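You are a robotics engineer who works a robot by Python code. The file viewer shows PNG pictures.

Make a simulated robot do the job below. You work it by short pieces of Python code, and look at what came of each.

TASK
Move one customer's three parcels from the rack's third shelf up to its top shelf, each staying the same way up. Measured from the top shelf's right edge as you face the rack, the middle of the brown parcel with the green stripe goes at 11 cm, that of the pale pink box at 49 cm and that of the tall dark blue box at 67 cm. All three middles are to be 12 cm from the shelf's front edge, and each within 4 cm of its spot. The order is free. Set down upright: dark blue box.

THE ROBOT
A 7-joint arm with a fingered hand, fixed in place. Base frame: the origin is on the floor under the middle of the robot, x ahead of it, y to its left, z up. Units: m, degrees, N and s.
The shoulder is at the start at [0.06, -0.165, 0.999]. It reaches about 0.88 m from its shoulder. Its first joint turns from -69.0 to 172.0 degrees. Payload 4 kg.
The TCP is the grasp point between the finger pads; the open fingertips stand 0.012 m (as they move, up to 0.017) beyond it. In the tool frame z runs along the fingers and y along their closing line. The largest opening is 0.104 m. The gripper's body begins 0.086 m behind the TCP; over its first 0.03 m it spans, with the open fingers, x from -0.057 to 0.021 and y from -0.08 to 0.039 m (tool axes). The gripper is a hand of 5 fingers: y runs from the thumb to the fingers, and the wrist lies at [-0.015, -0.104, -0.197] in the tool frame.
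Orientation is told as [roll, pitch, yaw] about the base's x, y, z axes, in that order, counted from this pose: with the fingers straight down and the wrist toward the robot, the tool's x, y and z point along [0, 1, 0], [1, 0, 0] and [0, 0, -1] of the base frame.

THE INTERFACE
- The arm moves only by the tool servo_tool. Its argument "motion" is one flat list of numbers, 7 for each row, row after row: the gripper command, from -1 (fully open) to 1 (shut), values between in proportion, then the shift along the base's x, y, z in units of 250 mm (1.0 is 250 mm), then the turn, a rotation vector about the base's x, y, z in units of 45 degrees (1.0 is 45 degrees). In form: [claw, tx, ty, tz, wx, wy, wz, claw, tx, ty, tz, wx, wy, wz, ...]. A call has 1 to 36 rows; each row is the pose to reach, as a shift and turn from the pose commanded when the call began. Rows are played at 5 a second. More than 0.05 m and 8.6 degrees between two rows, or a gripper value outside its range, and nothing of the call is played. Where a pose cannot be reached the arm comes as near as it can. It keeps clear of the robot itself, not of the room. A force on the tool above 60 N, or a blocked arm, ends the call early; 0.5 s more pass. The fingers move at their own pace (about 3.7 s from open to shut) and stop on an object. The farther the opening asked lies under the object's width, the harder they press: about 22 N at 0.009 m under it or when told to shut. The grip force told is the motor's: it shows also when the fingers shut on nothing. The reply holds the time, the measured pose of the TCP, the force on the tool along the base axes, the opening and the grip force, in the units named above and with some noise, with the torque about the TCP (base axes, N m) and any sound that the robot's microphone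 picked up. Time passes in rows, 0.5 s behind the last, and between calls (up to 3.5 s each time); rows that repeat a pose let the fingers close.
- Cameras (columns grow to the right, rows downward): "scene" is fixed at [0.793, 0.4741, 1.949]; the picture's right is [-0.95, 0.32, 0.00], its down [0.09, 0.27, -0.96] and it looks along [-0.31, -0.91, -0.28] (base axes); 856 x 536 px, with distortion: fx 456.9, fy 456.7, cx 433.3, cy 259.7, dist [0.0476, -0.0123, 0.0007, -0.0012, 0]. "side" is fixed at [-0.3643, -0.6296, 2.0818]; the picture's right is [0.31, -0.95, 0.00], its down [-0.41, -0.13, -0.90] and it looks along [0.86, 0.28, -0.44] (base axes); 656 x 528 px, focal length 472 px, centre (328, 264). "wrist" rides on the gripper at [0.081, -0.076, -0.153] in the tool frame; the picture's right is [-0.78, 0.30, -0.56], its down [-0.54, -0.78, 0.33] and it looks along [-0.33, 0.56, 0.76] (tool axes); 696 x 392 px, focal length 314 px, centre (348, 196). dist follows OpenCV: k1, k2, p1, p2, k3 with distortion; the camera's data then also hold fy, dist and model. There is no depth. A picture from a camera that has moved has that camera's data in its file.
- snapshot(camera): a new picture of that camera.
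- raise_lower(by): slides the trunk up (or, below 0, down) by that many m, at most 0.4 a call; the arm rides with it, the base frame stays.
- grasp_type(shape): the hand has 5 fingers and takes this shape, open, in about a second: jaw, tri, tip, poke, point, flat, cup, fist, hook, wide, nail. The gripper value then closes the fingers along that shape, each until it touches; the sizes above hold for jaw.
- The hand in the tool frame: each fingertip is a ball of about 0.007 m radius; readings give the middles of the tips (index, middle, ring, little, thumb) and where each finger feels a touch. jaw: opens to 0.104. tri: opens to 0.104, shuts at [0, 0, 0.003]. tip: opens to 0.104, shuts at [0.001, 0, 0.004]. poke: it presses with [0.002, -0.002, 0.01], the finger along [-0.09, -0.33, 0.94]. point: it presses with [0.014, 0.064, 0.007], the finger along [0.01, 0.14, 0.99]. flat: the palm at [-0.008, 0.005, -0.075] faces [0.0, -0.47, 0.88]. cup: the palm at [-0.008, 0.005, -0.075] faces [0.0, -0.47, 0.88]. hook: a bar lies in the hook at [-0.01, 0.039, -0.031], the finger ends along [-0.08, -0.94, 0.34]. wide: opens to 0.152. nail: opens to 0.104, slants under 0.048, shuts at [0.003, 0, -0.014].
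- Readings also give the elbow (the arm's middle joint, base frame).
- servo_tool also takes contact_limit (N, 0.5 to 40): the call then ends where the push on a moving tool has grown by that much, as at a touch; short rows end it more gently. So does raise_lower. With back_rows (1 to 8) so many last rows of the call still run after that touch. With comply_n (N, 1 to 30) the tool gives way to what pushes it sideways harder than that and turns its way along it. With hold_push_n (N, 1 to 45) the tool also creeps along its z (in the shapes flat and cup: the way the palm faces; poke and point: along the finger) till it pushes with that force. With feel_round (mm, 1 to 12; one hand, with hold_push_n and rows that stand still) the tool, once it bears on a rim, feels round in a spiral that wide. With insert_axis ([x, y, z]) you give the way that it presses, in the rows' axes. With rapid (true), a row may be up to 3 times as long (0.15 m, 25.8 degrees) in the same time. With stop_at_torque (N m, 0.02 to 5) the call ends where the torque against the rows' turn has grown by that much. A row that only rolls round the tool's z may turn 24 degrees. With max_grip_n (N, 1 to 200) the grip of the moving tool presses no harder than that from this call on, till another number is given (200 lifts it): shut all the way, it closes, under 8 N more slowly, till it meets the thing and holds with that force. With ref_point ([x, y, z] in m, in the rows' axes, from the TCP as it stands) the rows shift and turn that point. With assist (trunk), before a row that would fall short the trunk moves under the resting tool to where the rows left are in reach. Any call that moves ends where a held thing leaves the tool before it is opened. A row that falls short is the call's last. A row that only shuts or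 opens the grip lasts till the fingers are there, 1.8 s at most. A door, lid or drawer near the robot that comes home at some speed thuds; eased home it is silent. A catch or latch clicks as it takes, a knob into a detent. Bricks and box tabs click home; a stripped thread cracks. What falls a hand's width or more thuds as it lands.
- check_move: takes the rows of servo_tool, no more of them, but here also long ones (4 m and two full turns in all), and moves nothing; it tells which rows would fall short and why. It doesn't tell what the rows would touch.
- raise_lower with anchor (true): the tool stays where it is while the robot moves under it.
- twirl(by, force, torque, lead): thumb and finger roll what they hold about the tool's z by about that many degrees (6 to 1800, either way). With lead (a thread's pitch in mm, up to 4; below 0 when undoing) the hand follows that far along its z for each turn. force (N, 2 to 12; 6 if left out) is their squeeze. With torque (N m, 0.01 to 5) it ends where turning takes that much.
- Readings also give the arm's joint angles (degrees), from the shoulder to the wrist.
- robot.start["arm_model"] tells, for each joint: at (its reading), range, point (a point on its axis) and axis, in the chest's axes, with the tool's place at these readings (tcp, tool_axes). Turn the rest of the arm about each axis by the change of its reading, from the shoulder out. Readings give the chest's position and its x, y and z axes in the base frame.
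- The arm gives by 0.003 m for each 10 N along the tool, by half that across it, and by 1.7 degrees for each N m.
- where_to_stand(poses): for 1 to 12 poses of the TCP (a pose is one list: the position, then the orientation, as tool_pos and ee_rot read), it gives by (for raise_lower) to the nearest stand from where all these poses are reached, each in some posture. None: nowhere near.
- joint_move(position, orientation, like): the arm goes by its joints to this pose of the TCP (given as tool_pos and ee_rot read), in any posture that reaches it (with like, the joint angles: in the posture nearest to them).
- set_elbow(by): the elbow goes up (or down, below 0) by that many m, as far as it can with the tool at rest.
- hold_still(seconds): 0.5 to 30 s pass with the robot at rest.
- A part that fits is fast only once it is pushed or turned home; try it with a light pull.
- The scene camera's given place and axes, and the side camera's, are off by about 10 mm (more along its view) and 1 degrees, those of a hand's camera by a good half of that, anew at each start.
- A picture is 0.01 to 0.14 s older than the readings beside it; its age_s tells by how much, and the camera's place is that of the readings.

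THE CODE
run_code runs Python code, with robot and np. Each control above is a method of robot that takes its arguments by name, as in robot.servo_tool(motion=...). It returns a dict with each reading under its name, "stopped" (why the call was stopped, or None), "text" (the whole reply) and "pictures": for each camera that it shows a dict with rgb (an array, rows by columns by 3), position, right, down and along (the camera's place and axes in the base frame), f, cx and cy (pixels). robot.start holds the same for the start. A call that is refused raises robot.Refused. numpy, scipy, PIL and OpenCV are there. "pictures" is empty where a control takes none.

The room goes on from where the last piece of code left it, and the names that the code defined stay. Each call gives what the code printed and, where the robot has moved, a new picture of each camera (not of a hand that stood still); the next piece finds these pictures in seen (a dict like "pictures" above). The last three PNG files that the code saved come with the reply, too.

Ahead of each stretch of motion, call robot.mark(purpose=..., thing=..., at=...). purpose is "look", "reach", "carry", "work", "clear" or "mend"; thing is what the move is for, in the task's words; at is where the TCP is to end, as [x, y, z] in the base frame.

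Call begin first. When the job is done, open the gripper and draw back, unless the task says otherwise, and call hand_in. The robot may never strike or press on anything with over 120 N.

Request:
begin()

```text
The code runs in /workdir/runs/start0.
time: 0.0
tool_pos: [0.3957, -0.023, 1.3976]
ee_rot: [0.1, 0.0, 0.0]
contact_force: [0.4, 0.7, -1.1]
torque: [-0.01, -0.01, 0.01]
grip_width: 0.1038
grip_force: 0.1
shape: jaw
fingertips: [[0.0065, 0.0574, 0.0038], [-0.0107, 0.0587, 0.0047], [-0.0277, 0.06, 0.0], [-0.0428, 0.0562, -0.0188], [0.0007, -0.0591, 0.0026]]
joint angles: [162.6, 0.6, -106.5, 25.9, 120.3, -115.2, 26.9]
elbow: [0.1657, -0.15, 1.3217]
trunk travel left (down, up): [-0.494, 0.416]
chest position: [-0.0, -0.0012, 0.9993]
chest axes: [[1.0, 0.0, -0.0014], [0.0, 1.0, 0.0012], [0.0014, -0.0012, 1.0]]
at 0 s; pictures: scene, wrist, side
```

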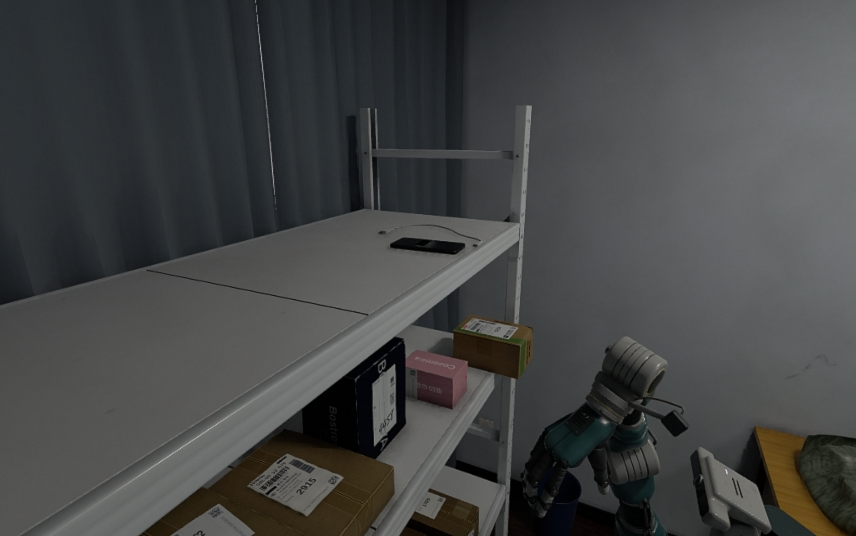

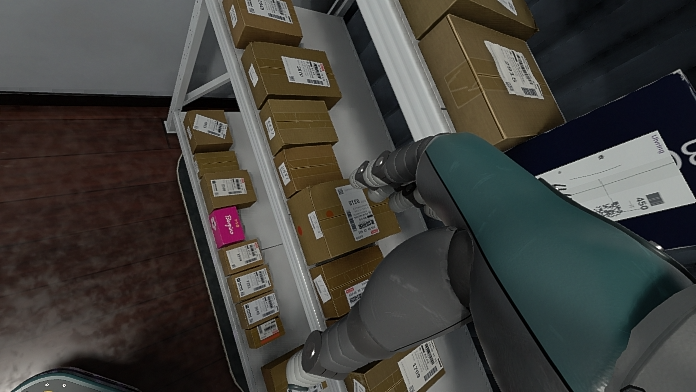

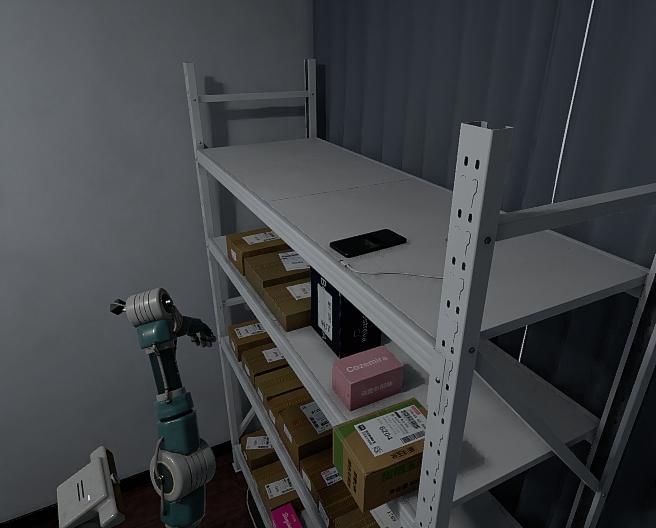

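```python
import json
from PIL import Image
s=robot.start
for k,v in s.items():
    if k=='pictures':
        for c,p in v.items():
            print(c,{a:(b.shape if a=='rgb' else b) for a,b in p.items()})
    else: print(k,v)
P0=s['pictures']
def save(p,name,box=None,sc=2,gam=0.7):
    a=p['rgb'] if isinstance(p,dict) else p
    a=(255*(np.asarray(a)/255.)**gam).astype(np.uint8)
    im=Image.fromarray(a)
    if box: im=im.crop(box)
    im=im.resize((int(im.width*sc),int(im.height*sc)),Image.BICUBIC)
    im.save(name)
save(P0['scene'],'scene.png',sc=2)
save(P0['side'],'side.png',sc=2)
save(P0['wrist'],'wrist.png',sc=2)
```

```text
stopped None
text time: 0.0
tool_pos: [0.3957, -0.023, 1.3976]
ee_rot: [0.1, 0.0, 0.0]
contact_force: [0.4, 0.7, -1.1]
torque: [-0.01, -0.01, 0.01]
grip_width: 0.1038
grip_force: 0.1
shape: jaw
fingertips: [[0.0065, 0.0574, 0.0038], [-0.0107, 0.0587, 0.0047], [-0.0277, 0.06, 0.0], [-0.0428, 0.0562, -0.0188], [0.0007, -0.0591, 0.0026]]
joint angles: [162.6, 0.6, -106.5, 25.9, 120.3, -115.2, 26.9]
elbow: [0.1657, -0.15, 1.3217]
trunk travel left (down, up): [-0.494, 0.416]
chest position: [-0.0, -0.0012, 0.9993]
chest axes: [[1.0, 0.0, -0.0014], [0.0, 1.0, 0.0012], [0.0014, -0.0012, 1.0]]
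time 0.0
tool_pos [0.3957, -0.023, 1.3976]
ee_rot [0.1, 0.0, 0.0]
contact_force [0.4, 0.7, -1.1]
torque [-0.01, -0.01, 0.01]
grip_width 0.1038
grip_force 0.1
shape jaw
fingertips [[0.0065, 0.0574, 0.0038], [-0.0107, 0.0587, 0.0047], [-0.0277, 0.06, 0.0], [-0.0428, 0.0562, -0.0188], [0.0007, -0.0591, 0.0026]]
joint angles [162.6, 0.6, -106.5, 25.9, 120.3, -115.2, 26.9]
elbow [0.1657, -0.15, 1.3217]
trunk travel left (down, up) [-0.494, 0.416]
chest position [-0.0, -0.0012, 0.9993]
chest axes [[1.0, 0.0, -0.0014], [0.0, 1.0, 0.0012], [0.0014, -0.0012, 1.0]]
scene {'position': array([0.793 , 0.4741, 1.949 ]), 'right': array([-0.9464,  0.3231,  0.    ]), 'down': array([ 0.0916,  0.2683, -0.959 ]), 'along': array([-0.3098, -0.9076, -0.2835]), 'f': 456.9, 'cx': 433.3, 'cy': 259.7, 'fy': 456.7, 'dist': array([ 0.0476, -0.0123,  0.0007, -0.0012,  0.    ]), 'model': 'radial', 'age_s': 0.112, 'rgb': (536, 856, 3)}
wrist {'position': array([0.3205, 0.0579, 1.5506]), 'right': array([ 0.297 , -0.7763,  0.556 ]), 'down': array([-0.7772, -0.5348, -0.3316]), 'along': array([ 0.5548, -0.3337, -0.7621]), 'f': 314.2, 'cx': 348.0, 'cy': 196.0, 'age_s': 0.112, 'rgb': (392, 696, 3)}
side {'position': array([-0.3643, -0.6296,  2.0818]), 'right': array([ 0.3091, -0.951 ,  0.    ]), 'down': array([-0.4148, -0.1348, -0.8999]), 'along': array([ 0.8558,  0.2781, -0.4361]), 'f': 472.2, 'cx': 328.0, 'cy': 264.0, 'age_s': 0.108, 'rgb': (528, 656, 3)}
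arm_model {'at': [162.57, 0.55, -106.48, 25.86, 120.34, -115.19, 26.91], 'range': [[-66.0, 170.0], [-23.0, 147.0], [-147.0, 147.0], [2.0, 144.0], [-164.0, 164.0], [-115.0, 115.0], [-172.0, 172.0]], 'point': [[0.0586, -0.0938, 0.0001], [0.0586, -0.1638, 0.0002], [0.089, -0.1647, 0.0975], [0.1654, -0.1476, 0.3232], [0.2028, -0.1229, 0.4174], [0.2871, -0.0335, 0.597], [0.3203, -0.0336, 0.5531]], 'axis': [[0.0, -1.0, 0.0012], [0.9545, -0.0004, -0.2982], [0.2982, -0.0086, 0.9545], [-0.9145, 0.284, 0.2883], [0.3876, 0.4104, 0.8254], [0.3617, -0.8913, 0.2734], [0.6022, -0.0005, -0.7983]], 'slides': [False, False, False, False, False, False, False], 'tcp': [0.3917, -0.0187, 0.3998], 'tool_axes': [[-0.0004, 1.0, -0.0009], [1.0, 0.0004, 0.0005], [0.0005, -0.0009, -1.0]]}
at 0 s; pictures: scene.png, side.png, wrist.png
```

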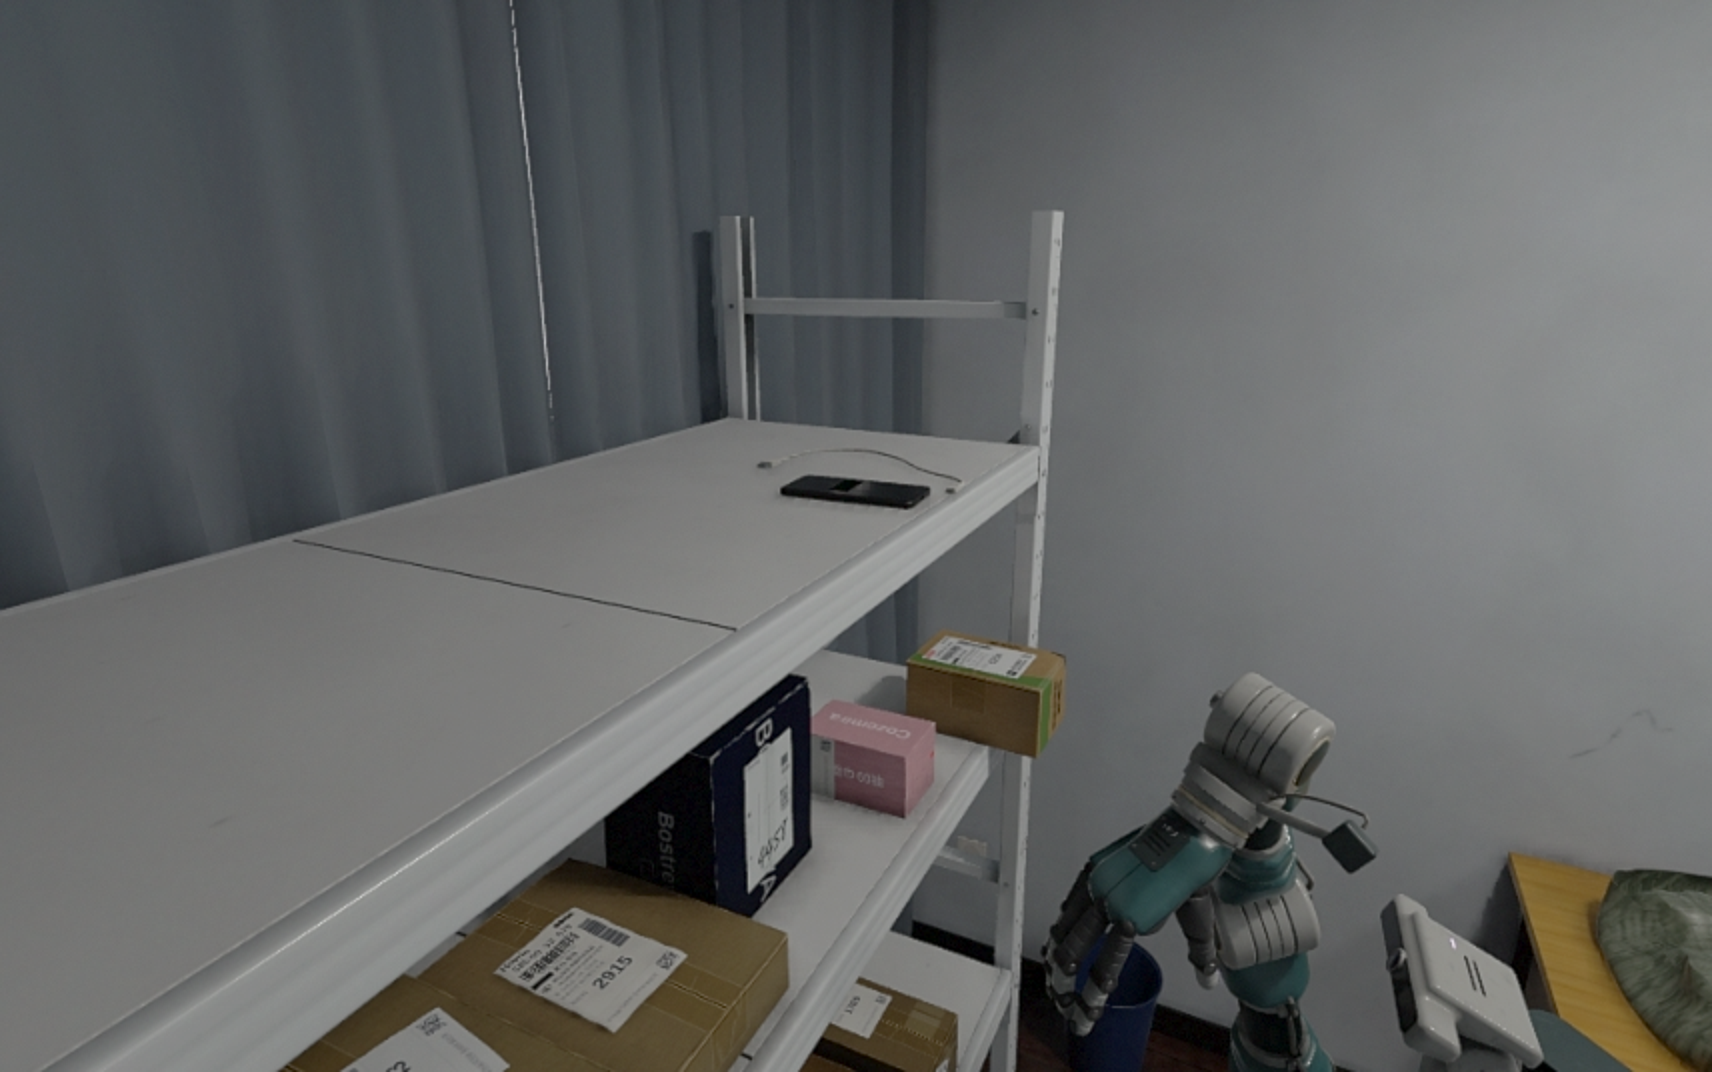

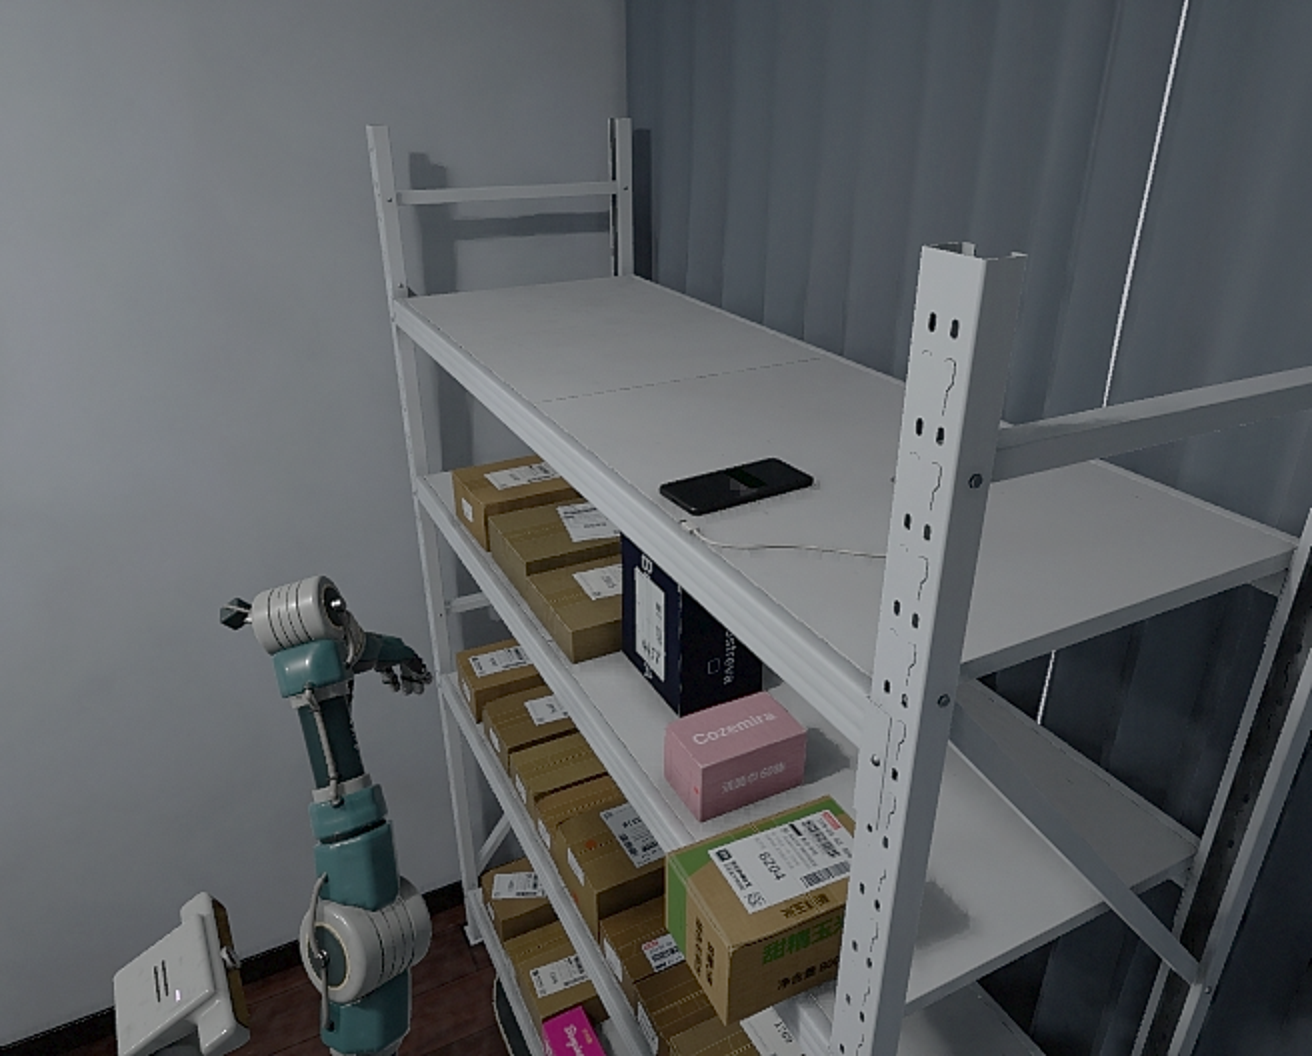

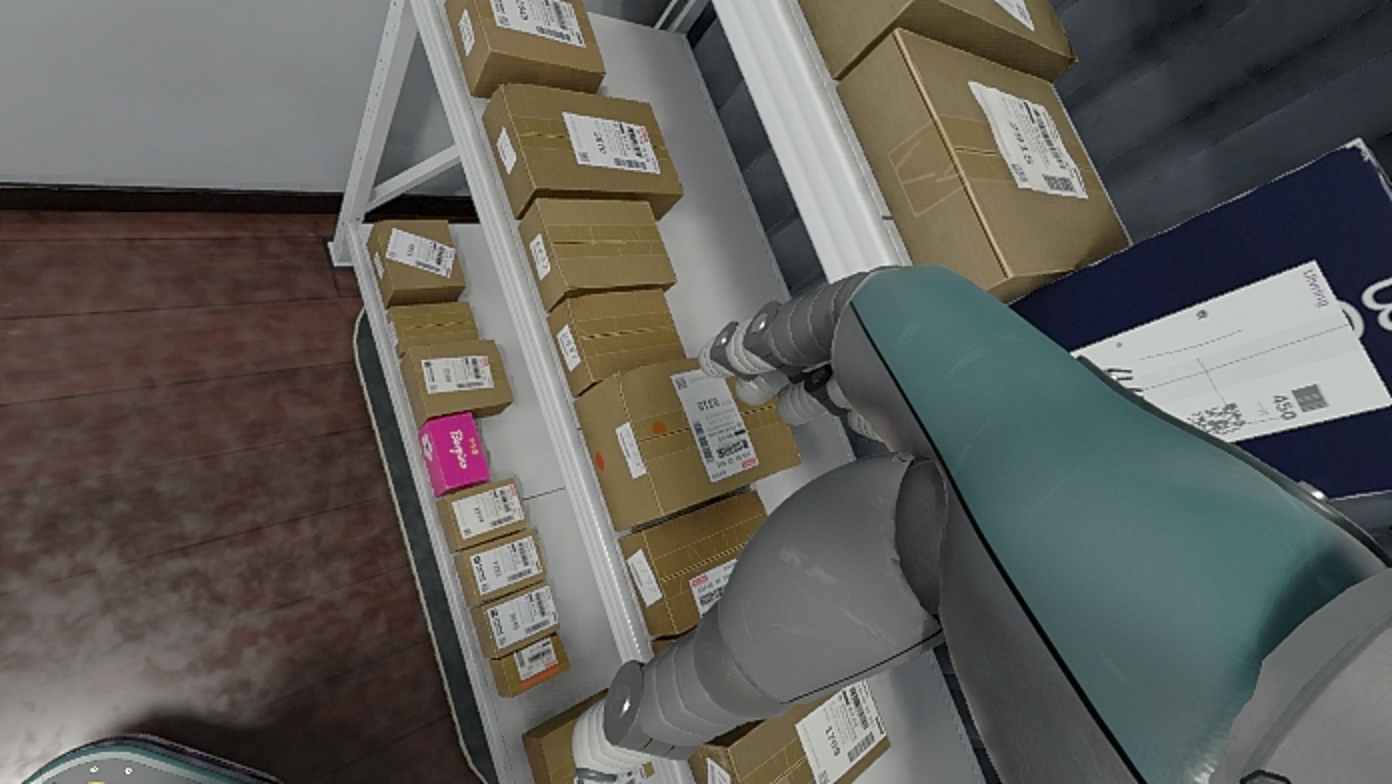

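```python
import cv2
from PIL import ImageDraw
def avg(cam,n=6):
    ps=[robot.snapshot(camera=cam) for i in range(n)]
    ps=[p['pictures'][cam] for p in ps]
    p=dict(ps[0]); p['rgb']=np.mean([q['rgb'].astype(float) for q in ps],0)
    return p
def zoom(p,name,box,sc=6,gam=0.7,step=10,pts=None,lines=None):
    a=p['rgb']
    a=(255*(np.clip(np.asarray(a),0,255)/255.)**gam).astype(np.uint8)
    im=Image.fromarray(a).crop(box)
    im=im.resize((int(im.width*sc),int(im.height*sc)),Image.BICUBIC)
    d=ImageDraw.Draw(im)
    T=lambda u,v:((u-box[0]+.5)*sc,(v-box[1]+.5)*sc)
    for u in range((box[0]//step+1)*step,box[2],step):
        x,_=T(u,0); d.line([(x,0),(x,8)],fill=(255,255,0)); d.text((x-8,9),str(u),fill=(255,255,0))
        for v in range((box[1]//step+1)*step,box[3],step):
            x,y=T(u,v); d.point([(x,y),(x+1,y),(x,y+1),(x+1,y+1)],fill=(255,255,0))
    for v in range((box[1]//step+1)*step,box[3],step):
        _,y=T(0,v); d.line([(0,y),(8,y)],fill=(255,255,0)); d.text((10,y-5),str(v),fill=(255,255,0))
    if pts is not None:
        for q in pts:
            x,y=T(*q); d.ellipse([x-3,y-3,x+3,y+3],outline=(255,0,0))
    if lines is not None:
        for L in lines:
            d.line([T(*q) for q in L],fill=(255,0,0))
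    im.save(name)
S0=avg('scene'); D0=avg('side'); W0=avg('wrist')
zoom(S0,'a.png',(290,300,550,480),6)
zoom(D0,'b.png',(290,240,480,528),5)
zoom(S0,'c.png',(340,90,550,280),6)
```

```text
at 0 s; pictures: a.png, b.png, c.png
```

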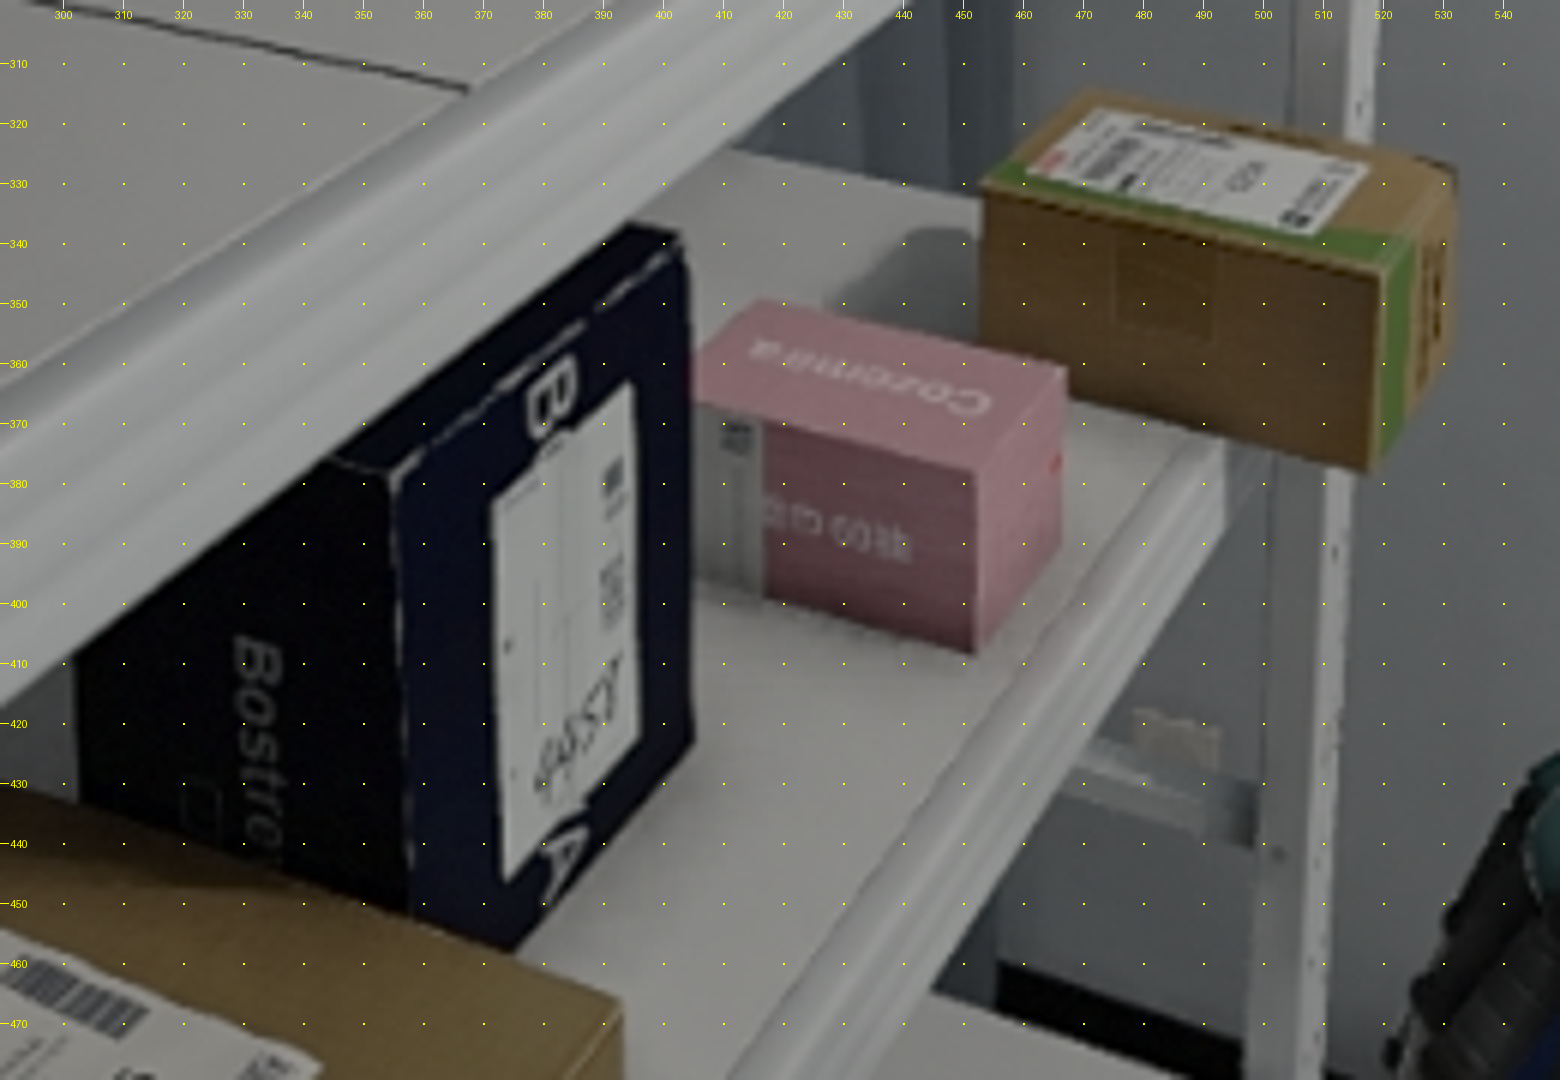

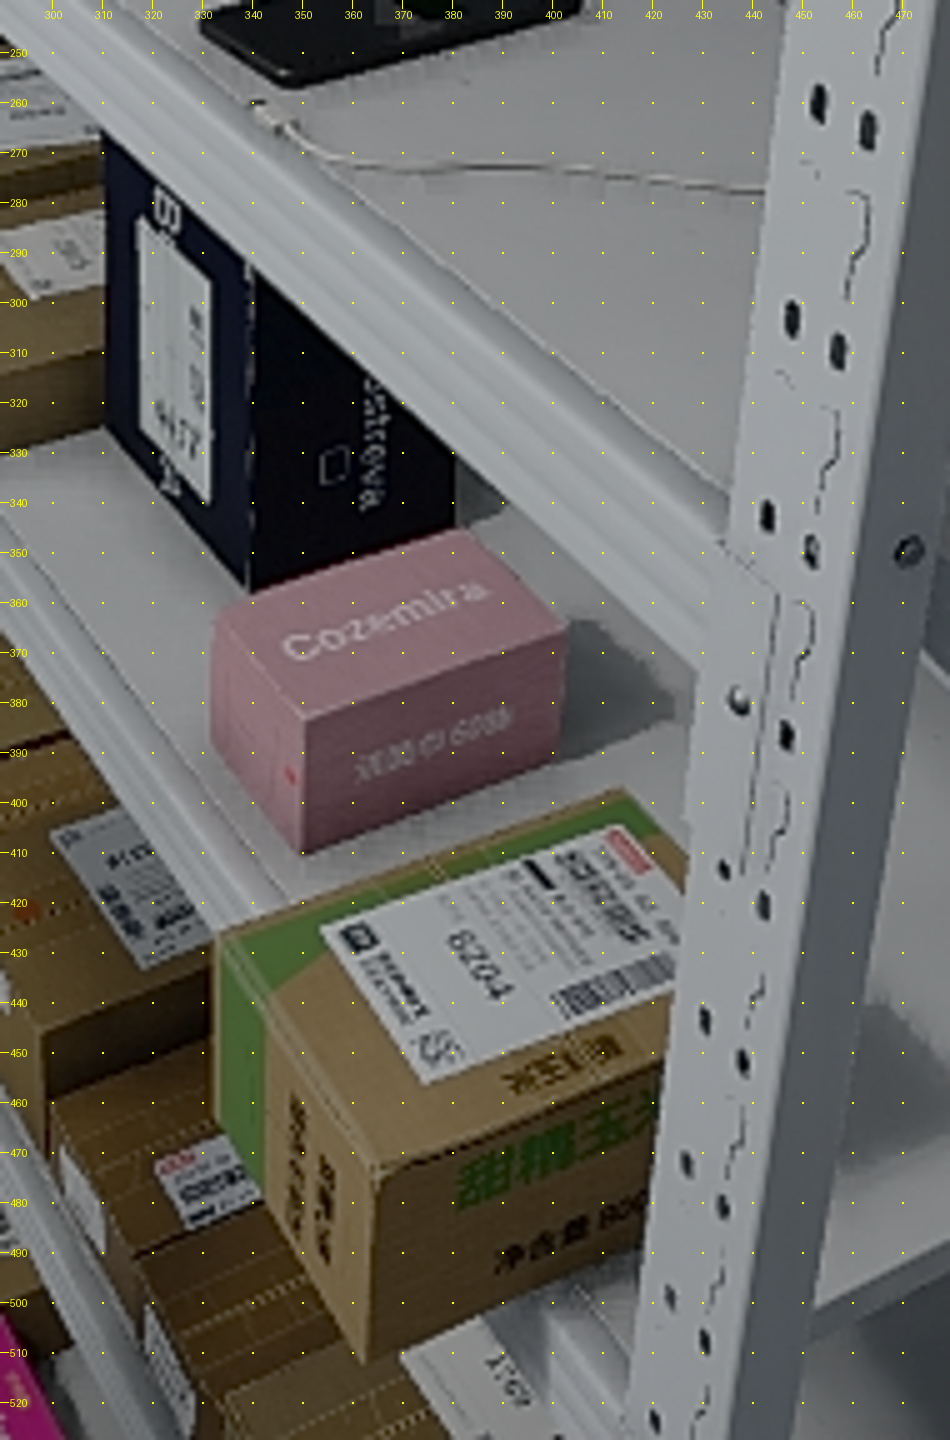

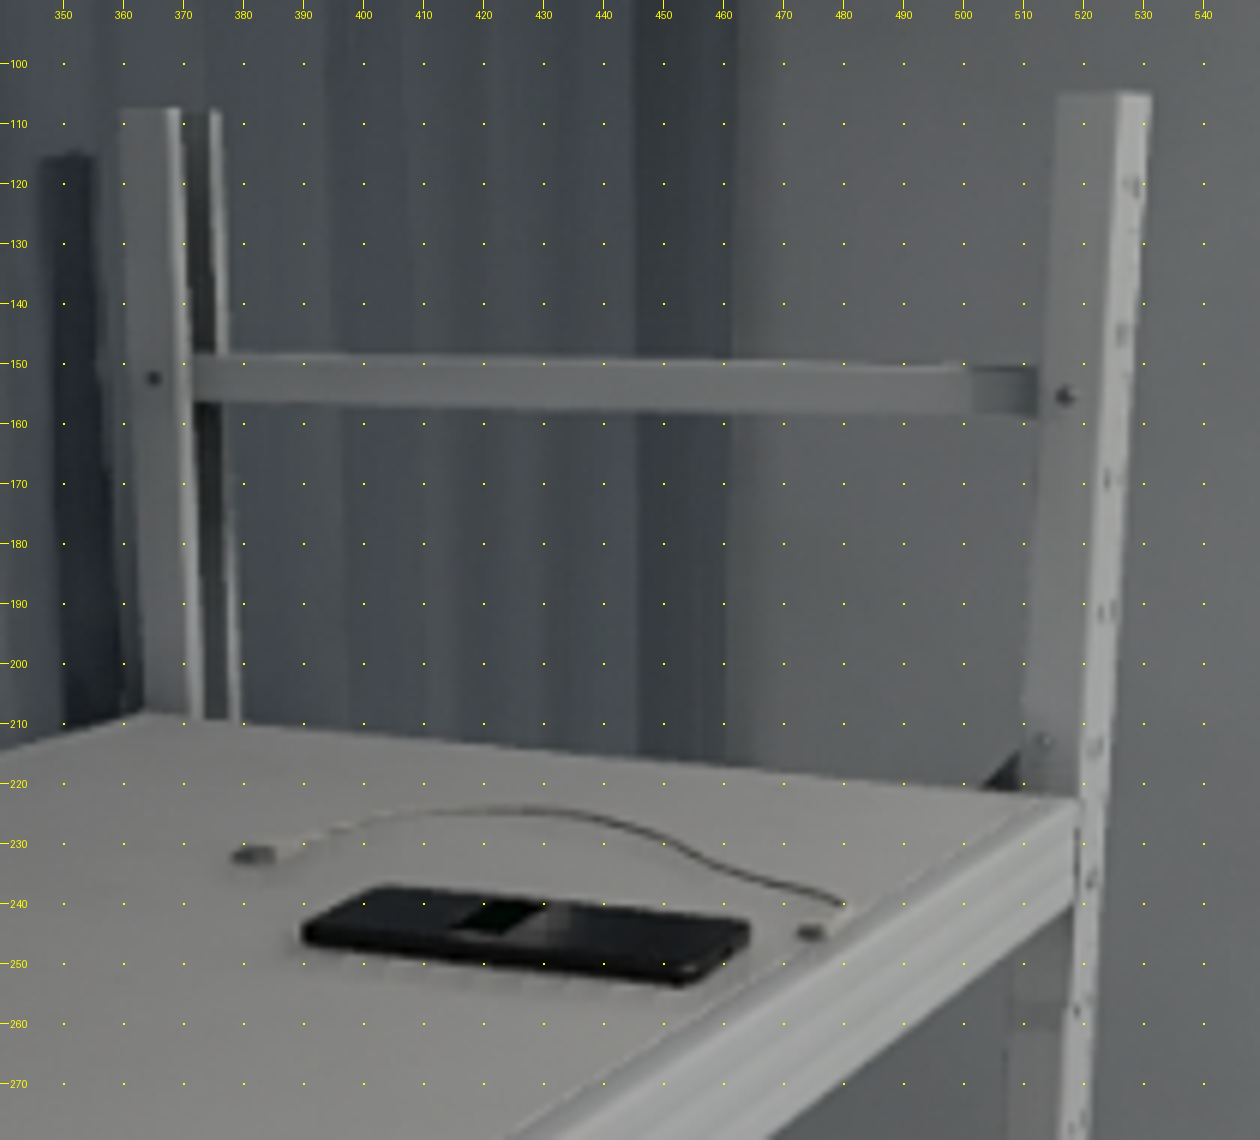

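```python
zoom(D0,'a.png',(420,110,656,380),5)
zoom(D0,'b.png',(170,50,450,290),5)
zoom(D0,'c.png',(40,270,280,528),5)
def ray(p,uv):
    fy=p.get('fy',p['f'])
    if 'dist' in p:
        K=np.array([[p['f'],0,p['cx']],[0,fy,p['cy']],[0,0,1]])
        x,y=cv2.undistortPoints(np.array([[uv]],float),K,np.array(p['dist']))[0,0]
    else: x,y=(uv[0]-p['cx'])/p['f'],(uv[1]-p['cy'])/fy
    d=np.array(p['along'])+x*np.array(p['right'])+y*np.array(p['down'])
    return np.array(p['position']),d/np.linalg.norm(d)
def proj(p,X):
    X=np.atleast_2d(X)-p['position']
    x=X@p['right']/(X@p['along']); y=X@p['down']/(X@p['along'])
    if 'dist' in p:
        k1,k2,p1,p2,k3=p['dist']; r2=x*x+y*y; c=1+k1*r2+k2*r2*r2
        x,y=x*c+2*p1*x*y+p2*(r2+2*x*x), y*c+p1*(r2+2*y*y)+2*p2*x*y
    return np.stack([p['cx']+p['f']*x,p['cy']+p.get('fy',p['f'])*y],1)
def tri(*obs):
    A=np.zeros((3,3));b=np.zeros(3)
    for p,uv in obs:
        o,d=ray(p,uv);M=np.eye(3)-np.outer(d,d);A+=M;b+=M@o
    X=np.linalg.solve(A,b)
    return X,[np.round(proj(p,X)[0]-uv,1) for p,uv in obs]
def onplane(p,uv,ax,val):
    o,d=ray(p,uv);return o+d*(val-o[ax])/d[ax]
np.set_printoptions(precision=4,suppress=True,linewidth=150)
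pairs={
'pink TFL':((452.3,378),(332.5,362)),
'pink TFR':((467,360.5),(350,383.5)),
'pink TBR':((416,349),(403,364)),
'pink BFL':((452,408.5),(331.5,388)),
'pink BFR':((466.5,390),(350,410.5)),
'brown TFL':((519.5,345),(332.5,426.5)),
'brown TFR':((532.3,326.5),(364.5,473)),
'brown TBL':((453,330),(414,397)),
'brown BFL':((518,378.5),(332.5,463)),
'brown BFR':((530.5,357),(363,512)),
'blue BFR':((405,423),(339.5,357.5)),
'post TFL':((525.7,104.7),(461,123.5)),
'seam F':((367.5,314.3),(271,201)),
'seam B':((147,270.3),(411,179)),
}
for k,(a,b) in pairs.items(): print(k,*tri((S0,a),(D0,b)))
```

```text
pink TFL [ 0.4639 -0.3683  1.4103] [array([-1.4, -1.2]), array([-1.2,  1.1])]
pink TFR [ 0.4036 -0.4266  1.4119] [array([-1.2, -1. ]), array([-1.2,  1.1])]
pink TBR [ 0.5019 -0.5225  1.4126] [array([-1.3, -1.3]), array([-1.3,  1.5])]
pink BFL [ 0.4645 -0.366   1.3341] [array([-1.3, -1. ]), array([-1.2,  1. ])]
pink BFR [ 0.4049 -0.4265  1.3341] [array([-1.8, -1.4]), array([-1.8,  1.6])]
brown TFL [ 0.2612 -0.4321  1.4264] [array([-1.3, -0.8]), array([-1.5,  1.2])]
brown TFR [ 0.1772 -0.514   1.4282] [array([-1.3, -0.8]), array([-1.8,  1.5])]
brown TBL [ 0.3859 -0.5643  1.4273] [array([-1., -1.]), array([-1.2,  1.3])]
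brown BFL [ 0.2602 -0.4326  1.3328] [array([-1.4, -0.8]), array([-1.6,  1.2])]
brown BFR [ 0.1753 -0.5153  1.3356] [array([-1.1, -0.6]), array([-1.5,  1.2])]
blue BFR [ 0.5793 -0.3505  1.3351] [array([-1.6, -1.5]), array([-1.3,  1.2])]
post TFL [ 0.1795 -0.6039  1.9956] [array([-0. , -0.1]), array([-0. ,  0.3])]
seam F [ 0.6898 -0.1298  1.6945] [array([-2.6, -3.7]), array([-1.3,  2.1])]
seam B [ 1.021  -0.4394  1.696 ] [array([-0.1, -0.1]), array([0. , 0.1])]
at 0 s; pictures: a.png, b.png, c.png
```

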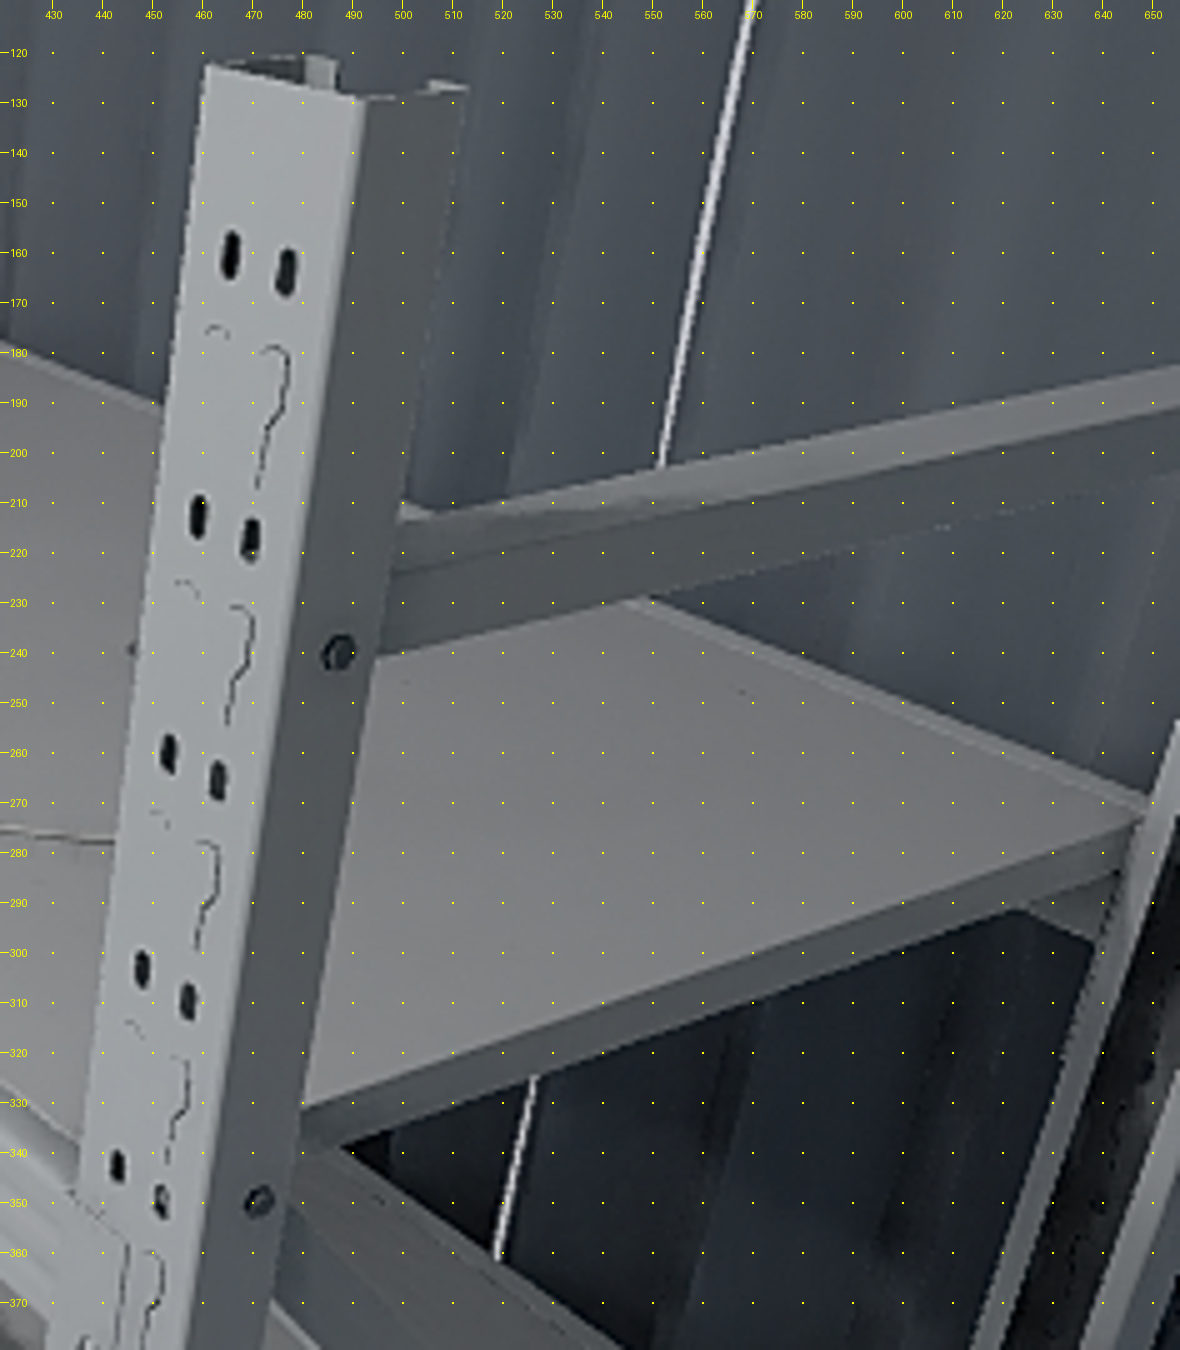

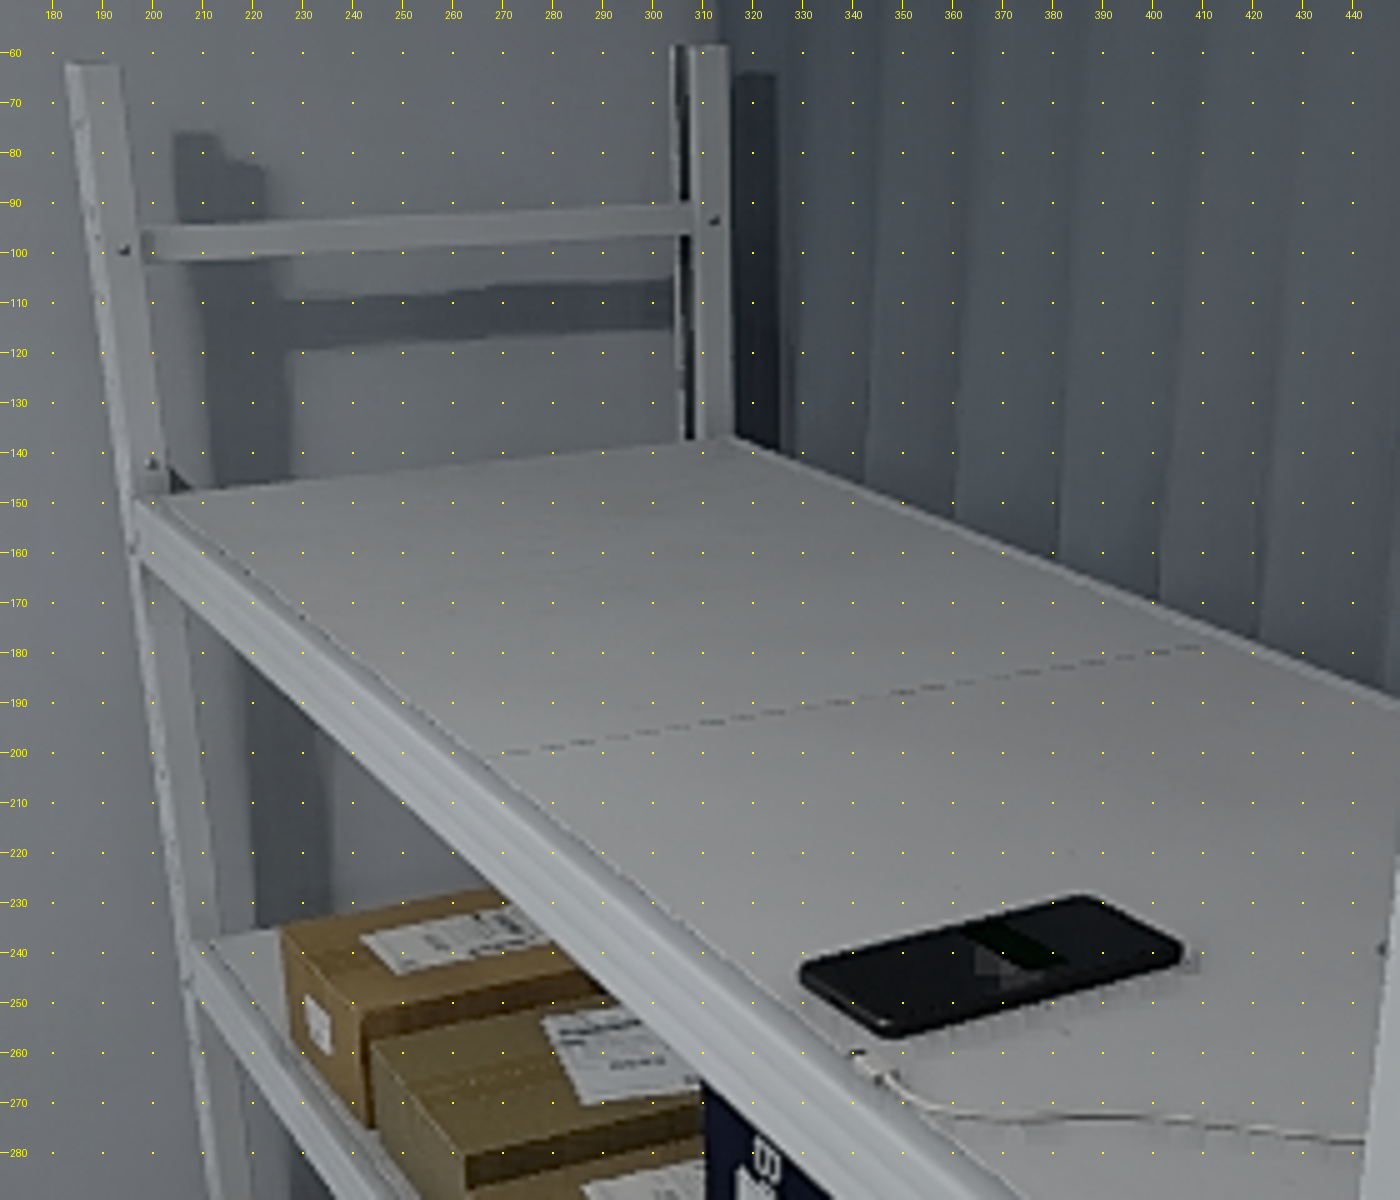

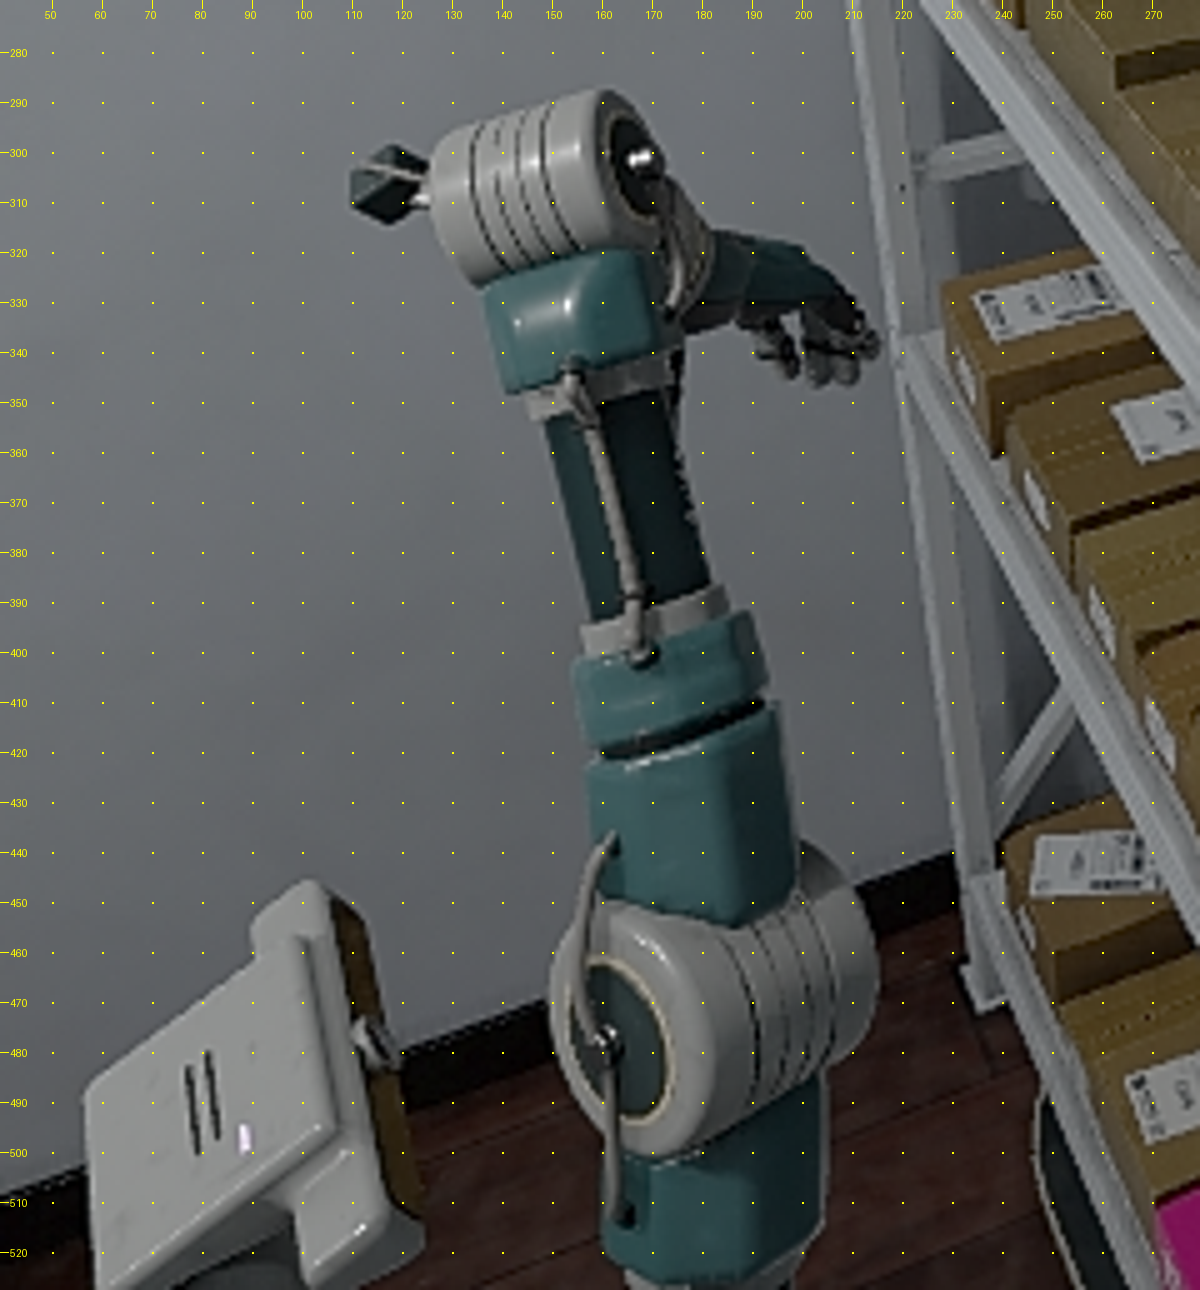

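```python
def rk(X,O=np.array([0.1795,-0.6039,0]),a=np.radians(43.6)):
    X=np.array(X)-O
    return np.array([X[0]*np.cos(a)+X[1]*np.sin(a), X[0]*np.sin(a)-X[1]*np.cos(a), X[2]])
for k,(a,b) in pairs.items(): print(k,rk(tri((S0,a),(D0,b))[0]))
print('blue BFL',rk(onplane(D0,(310.5,325),2,1.337)))
print('blue BFR',rk(onplane(D0,(339.5,357.5),2,1.337)))
for uv in [(203,149),(316,137),(647,273),(481,331),(330,243),(347,256),(406,240),(386,229),(341,261),(360,272),(442,278)]:
    print('D',uv,rk(onplane(D0,uv,2,1.697)))
for uv in [(519,223),(363,208),(367.5,314.3),(147,270.3),(390,246),(453,253.5),(464,245),(381,232),(425,224.5),(480,240)]:
    print('S',uv,rk(onplane(S0,uv,2,1.692)))
zoom(W0,'a.png',(340,0,696,280),4,step=20)
zoom(S0,'b.png',(500,320,800,536),5)
zoom(S0,'c.png',(140,380,480,536),4.5)
```

```text
pink TFL [0.3685 0.0255 1.4103]
pink TFR [0.2845 0.0262 1.4119]
pink TBR [0.2896 0.1634 1.4126]
pink BFL [0.3704 0.0242 1.3341]
pink BFR [0.2856 0.0269 1.3341]
brown TFL [ 0.1776 -0.0681  1.4264]
brown TFR [ 0.0603 -0.0668  1.4282]
brown TBL [0.1768 0.1137 1.4273]
brown BFL [ 0.1766 -0.0684  1.3328]
brown BFR [ 0.0581 -0.067   1.3356]
blue BFR [0.4643 0.0922 1.3351]
post TFL [-0.     -0.      1.9956]
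seam F [0.6965 0.0086 1.6945]
seam B [0.7228 0.4611 1.696 ]
blue BFL [0.6358 0.0899 1.337 ]
blue BFR [0.4652 0.0964 1.337 ]
D (203, 149) [ 1.4007 -0.0088  1.697 ]
D (316, 137) [1.4291 0.4695 1.697 ]
D (647, 273) [0.0233 0.4879 1.697 ]
D (481, 331) [0.0087 0.0901 1.697 ]
D (330, 243) [0.3921 0.0332 1.697 ]
D (347, 256) [0.3207 0.0352 1.697 ]
D (406, 240) [0.3378 0.1831 1.697 ]
D (386, 229) [0.4089 0.1785 1.697 ]
D (341, 261) [0.3057 0.0145 1.697 ]
D (360, 272) [0.2497 0.0244 1.697 ]
D (442, 278) [0.1668 0.1433 1.697 ]
S (519, 223) [-0.0034  0.0009  1.692 ]
S (363, 208) [0.0024 0.515  1.692 ]
S (367.5, 314.3) [0.7008 0.0011 1.692 ]
S (147, 270.3) [0.716 0.473 1.692]
S (390, 246) [0.3665 0.1786 1.692 ]
S (453, 253.5) [0.3576 0.0293 1.692 ]
S (464, 245) [0.2829 0.0374 1.692 ]
S (381, 232) [0.2611 0.2729 1.692 ]
S (425, 224.5) [0.1317 0.2185 1.692 ]
S (480, 240) [0.2236 0.0231 1.692 ]
at 0 s; pictures: a.png, b.png, c.png
```

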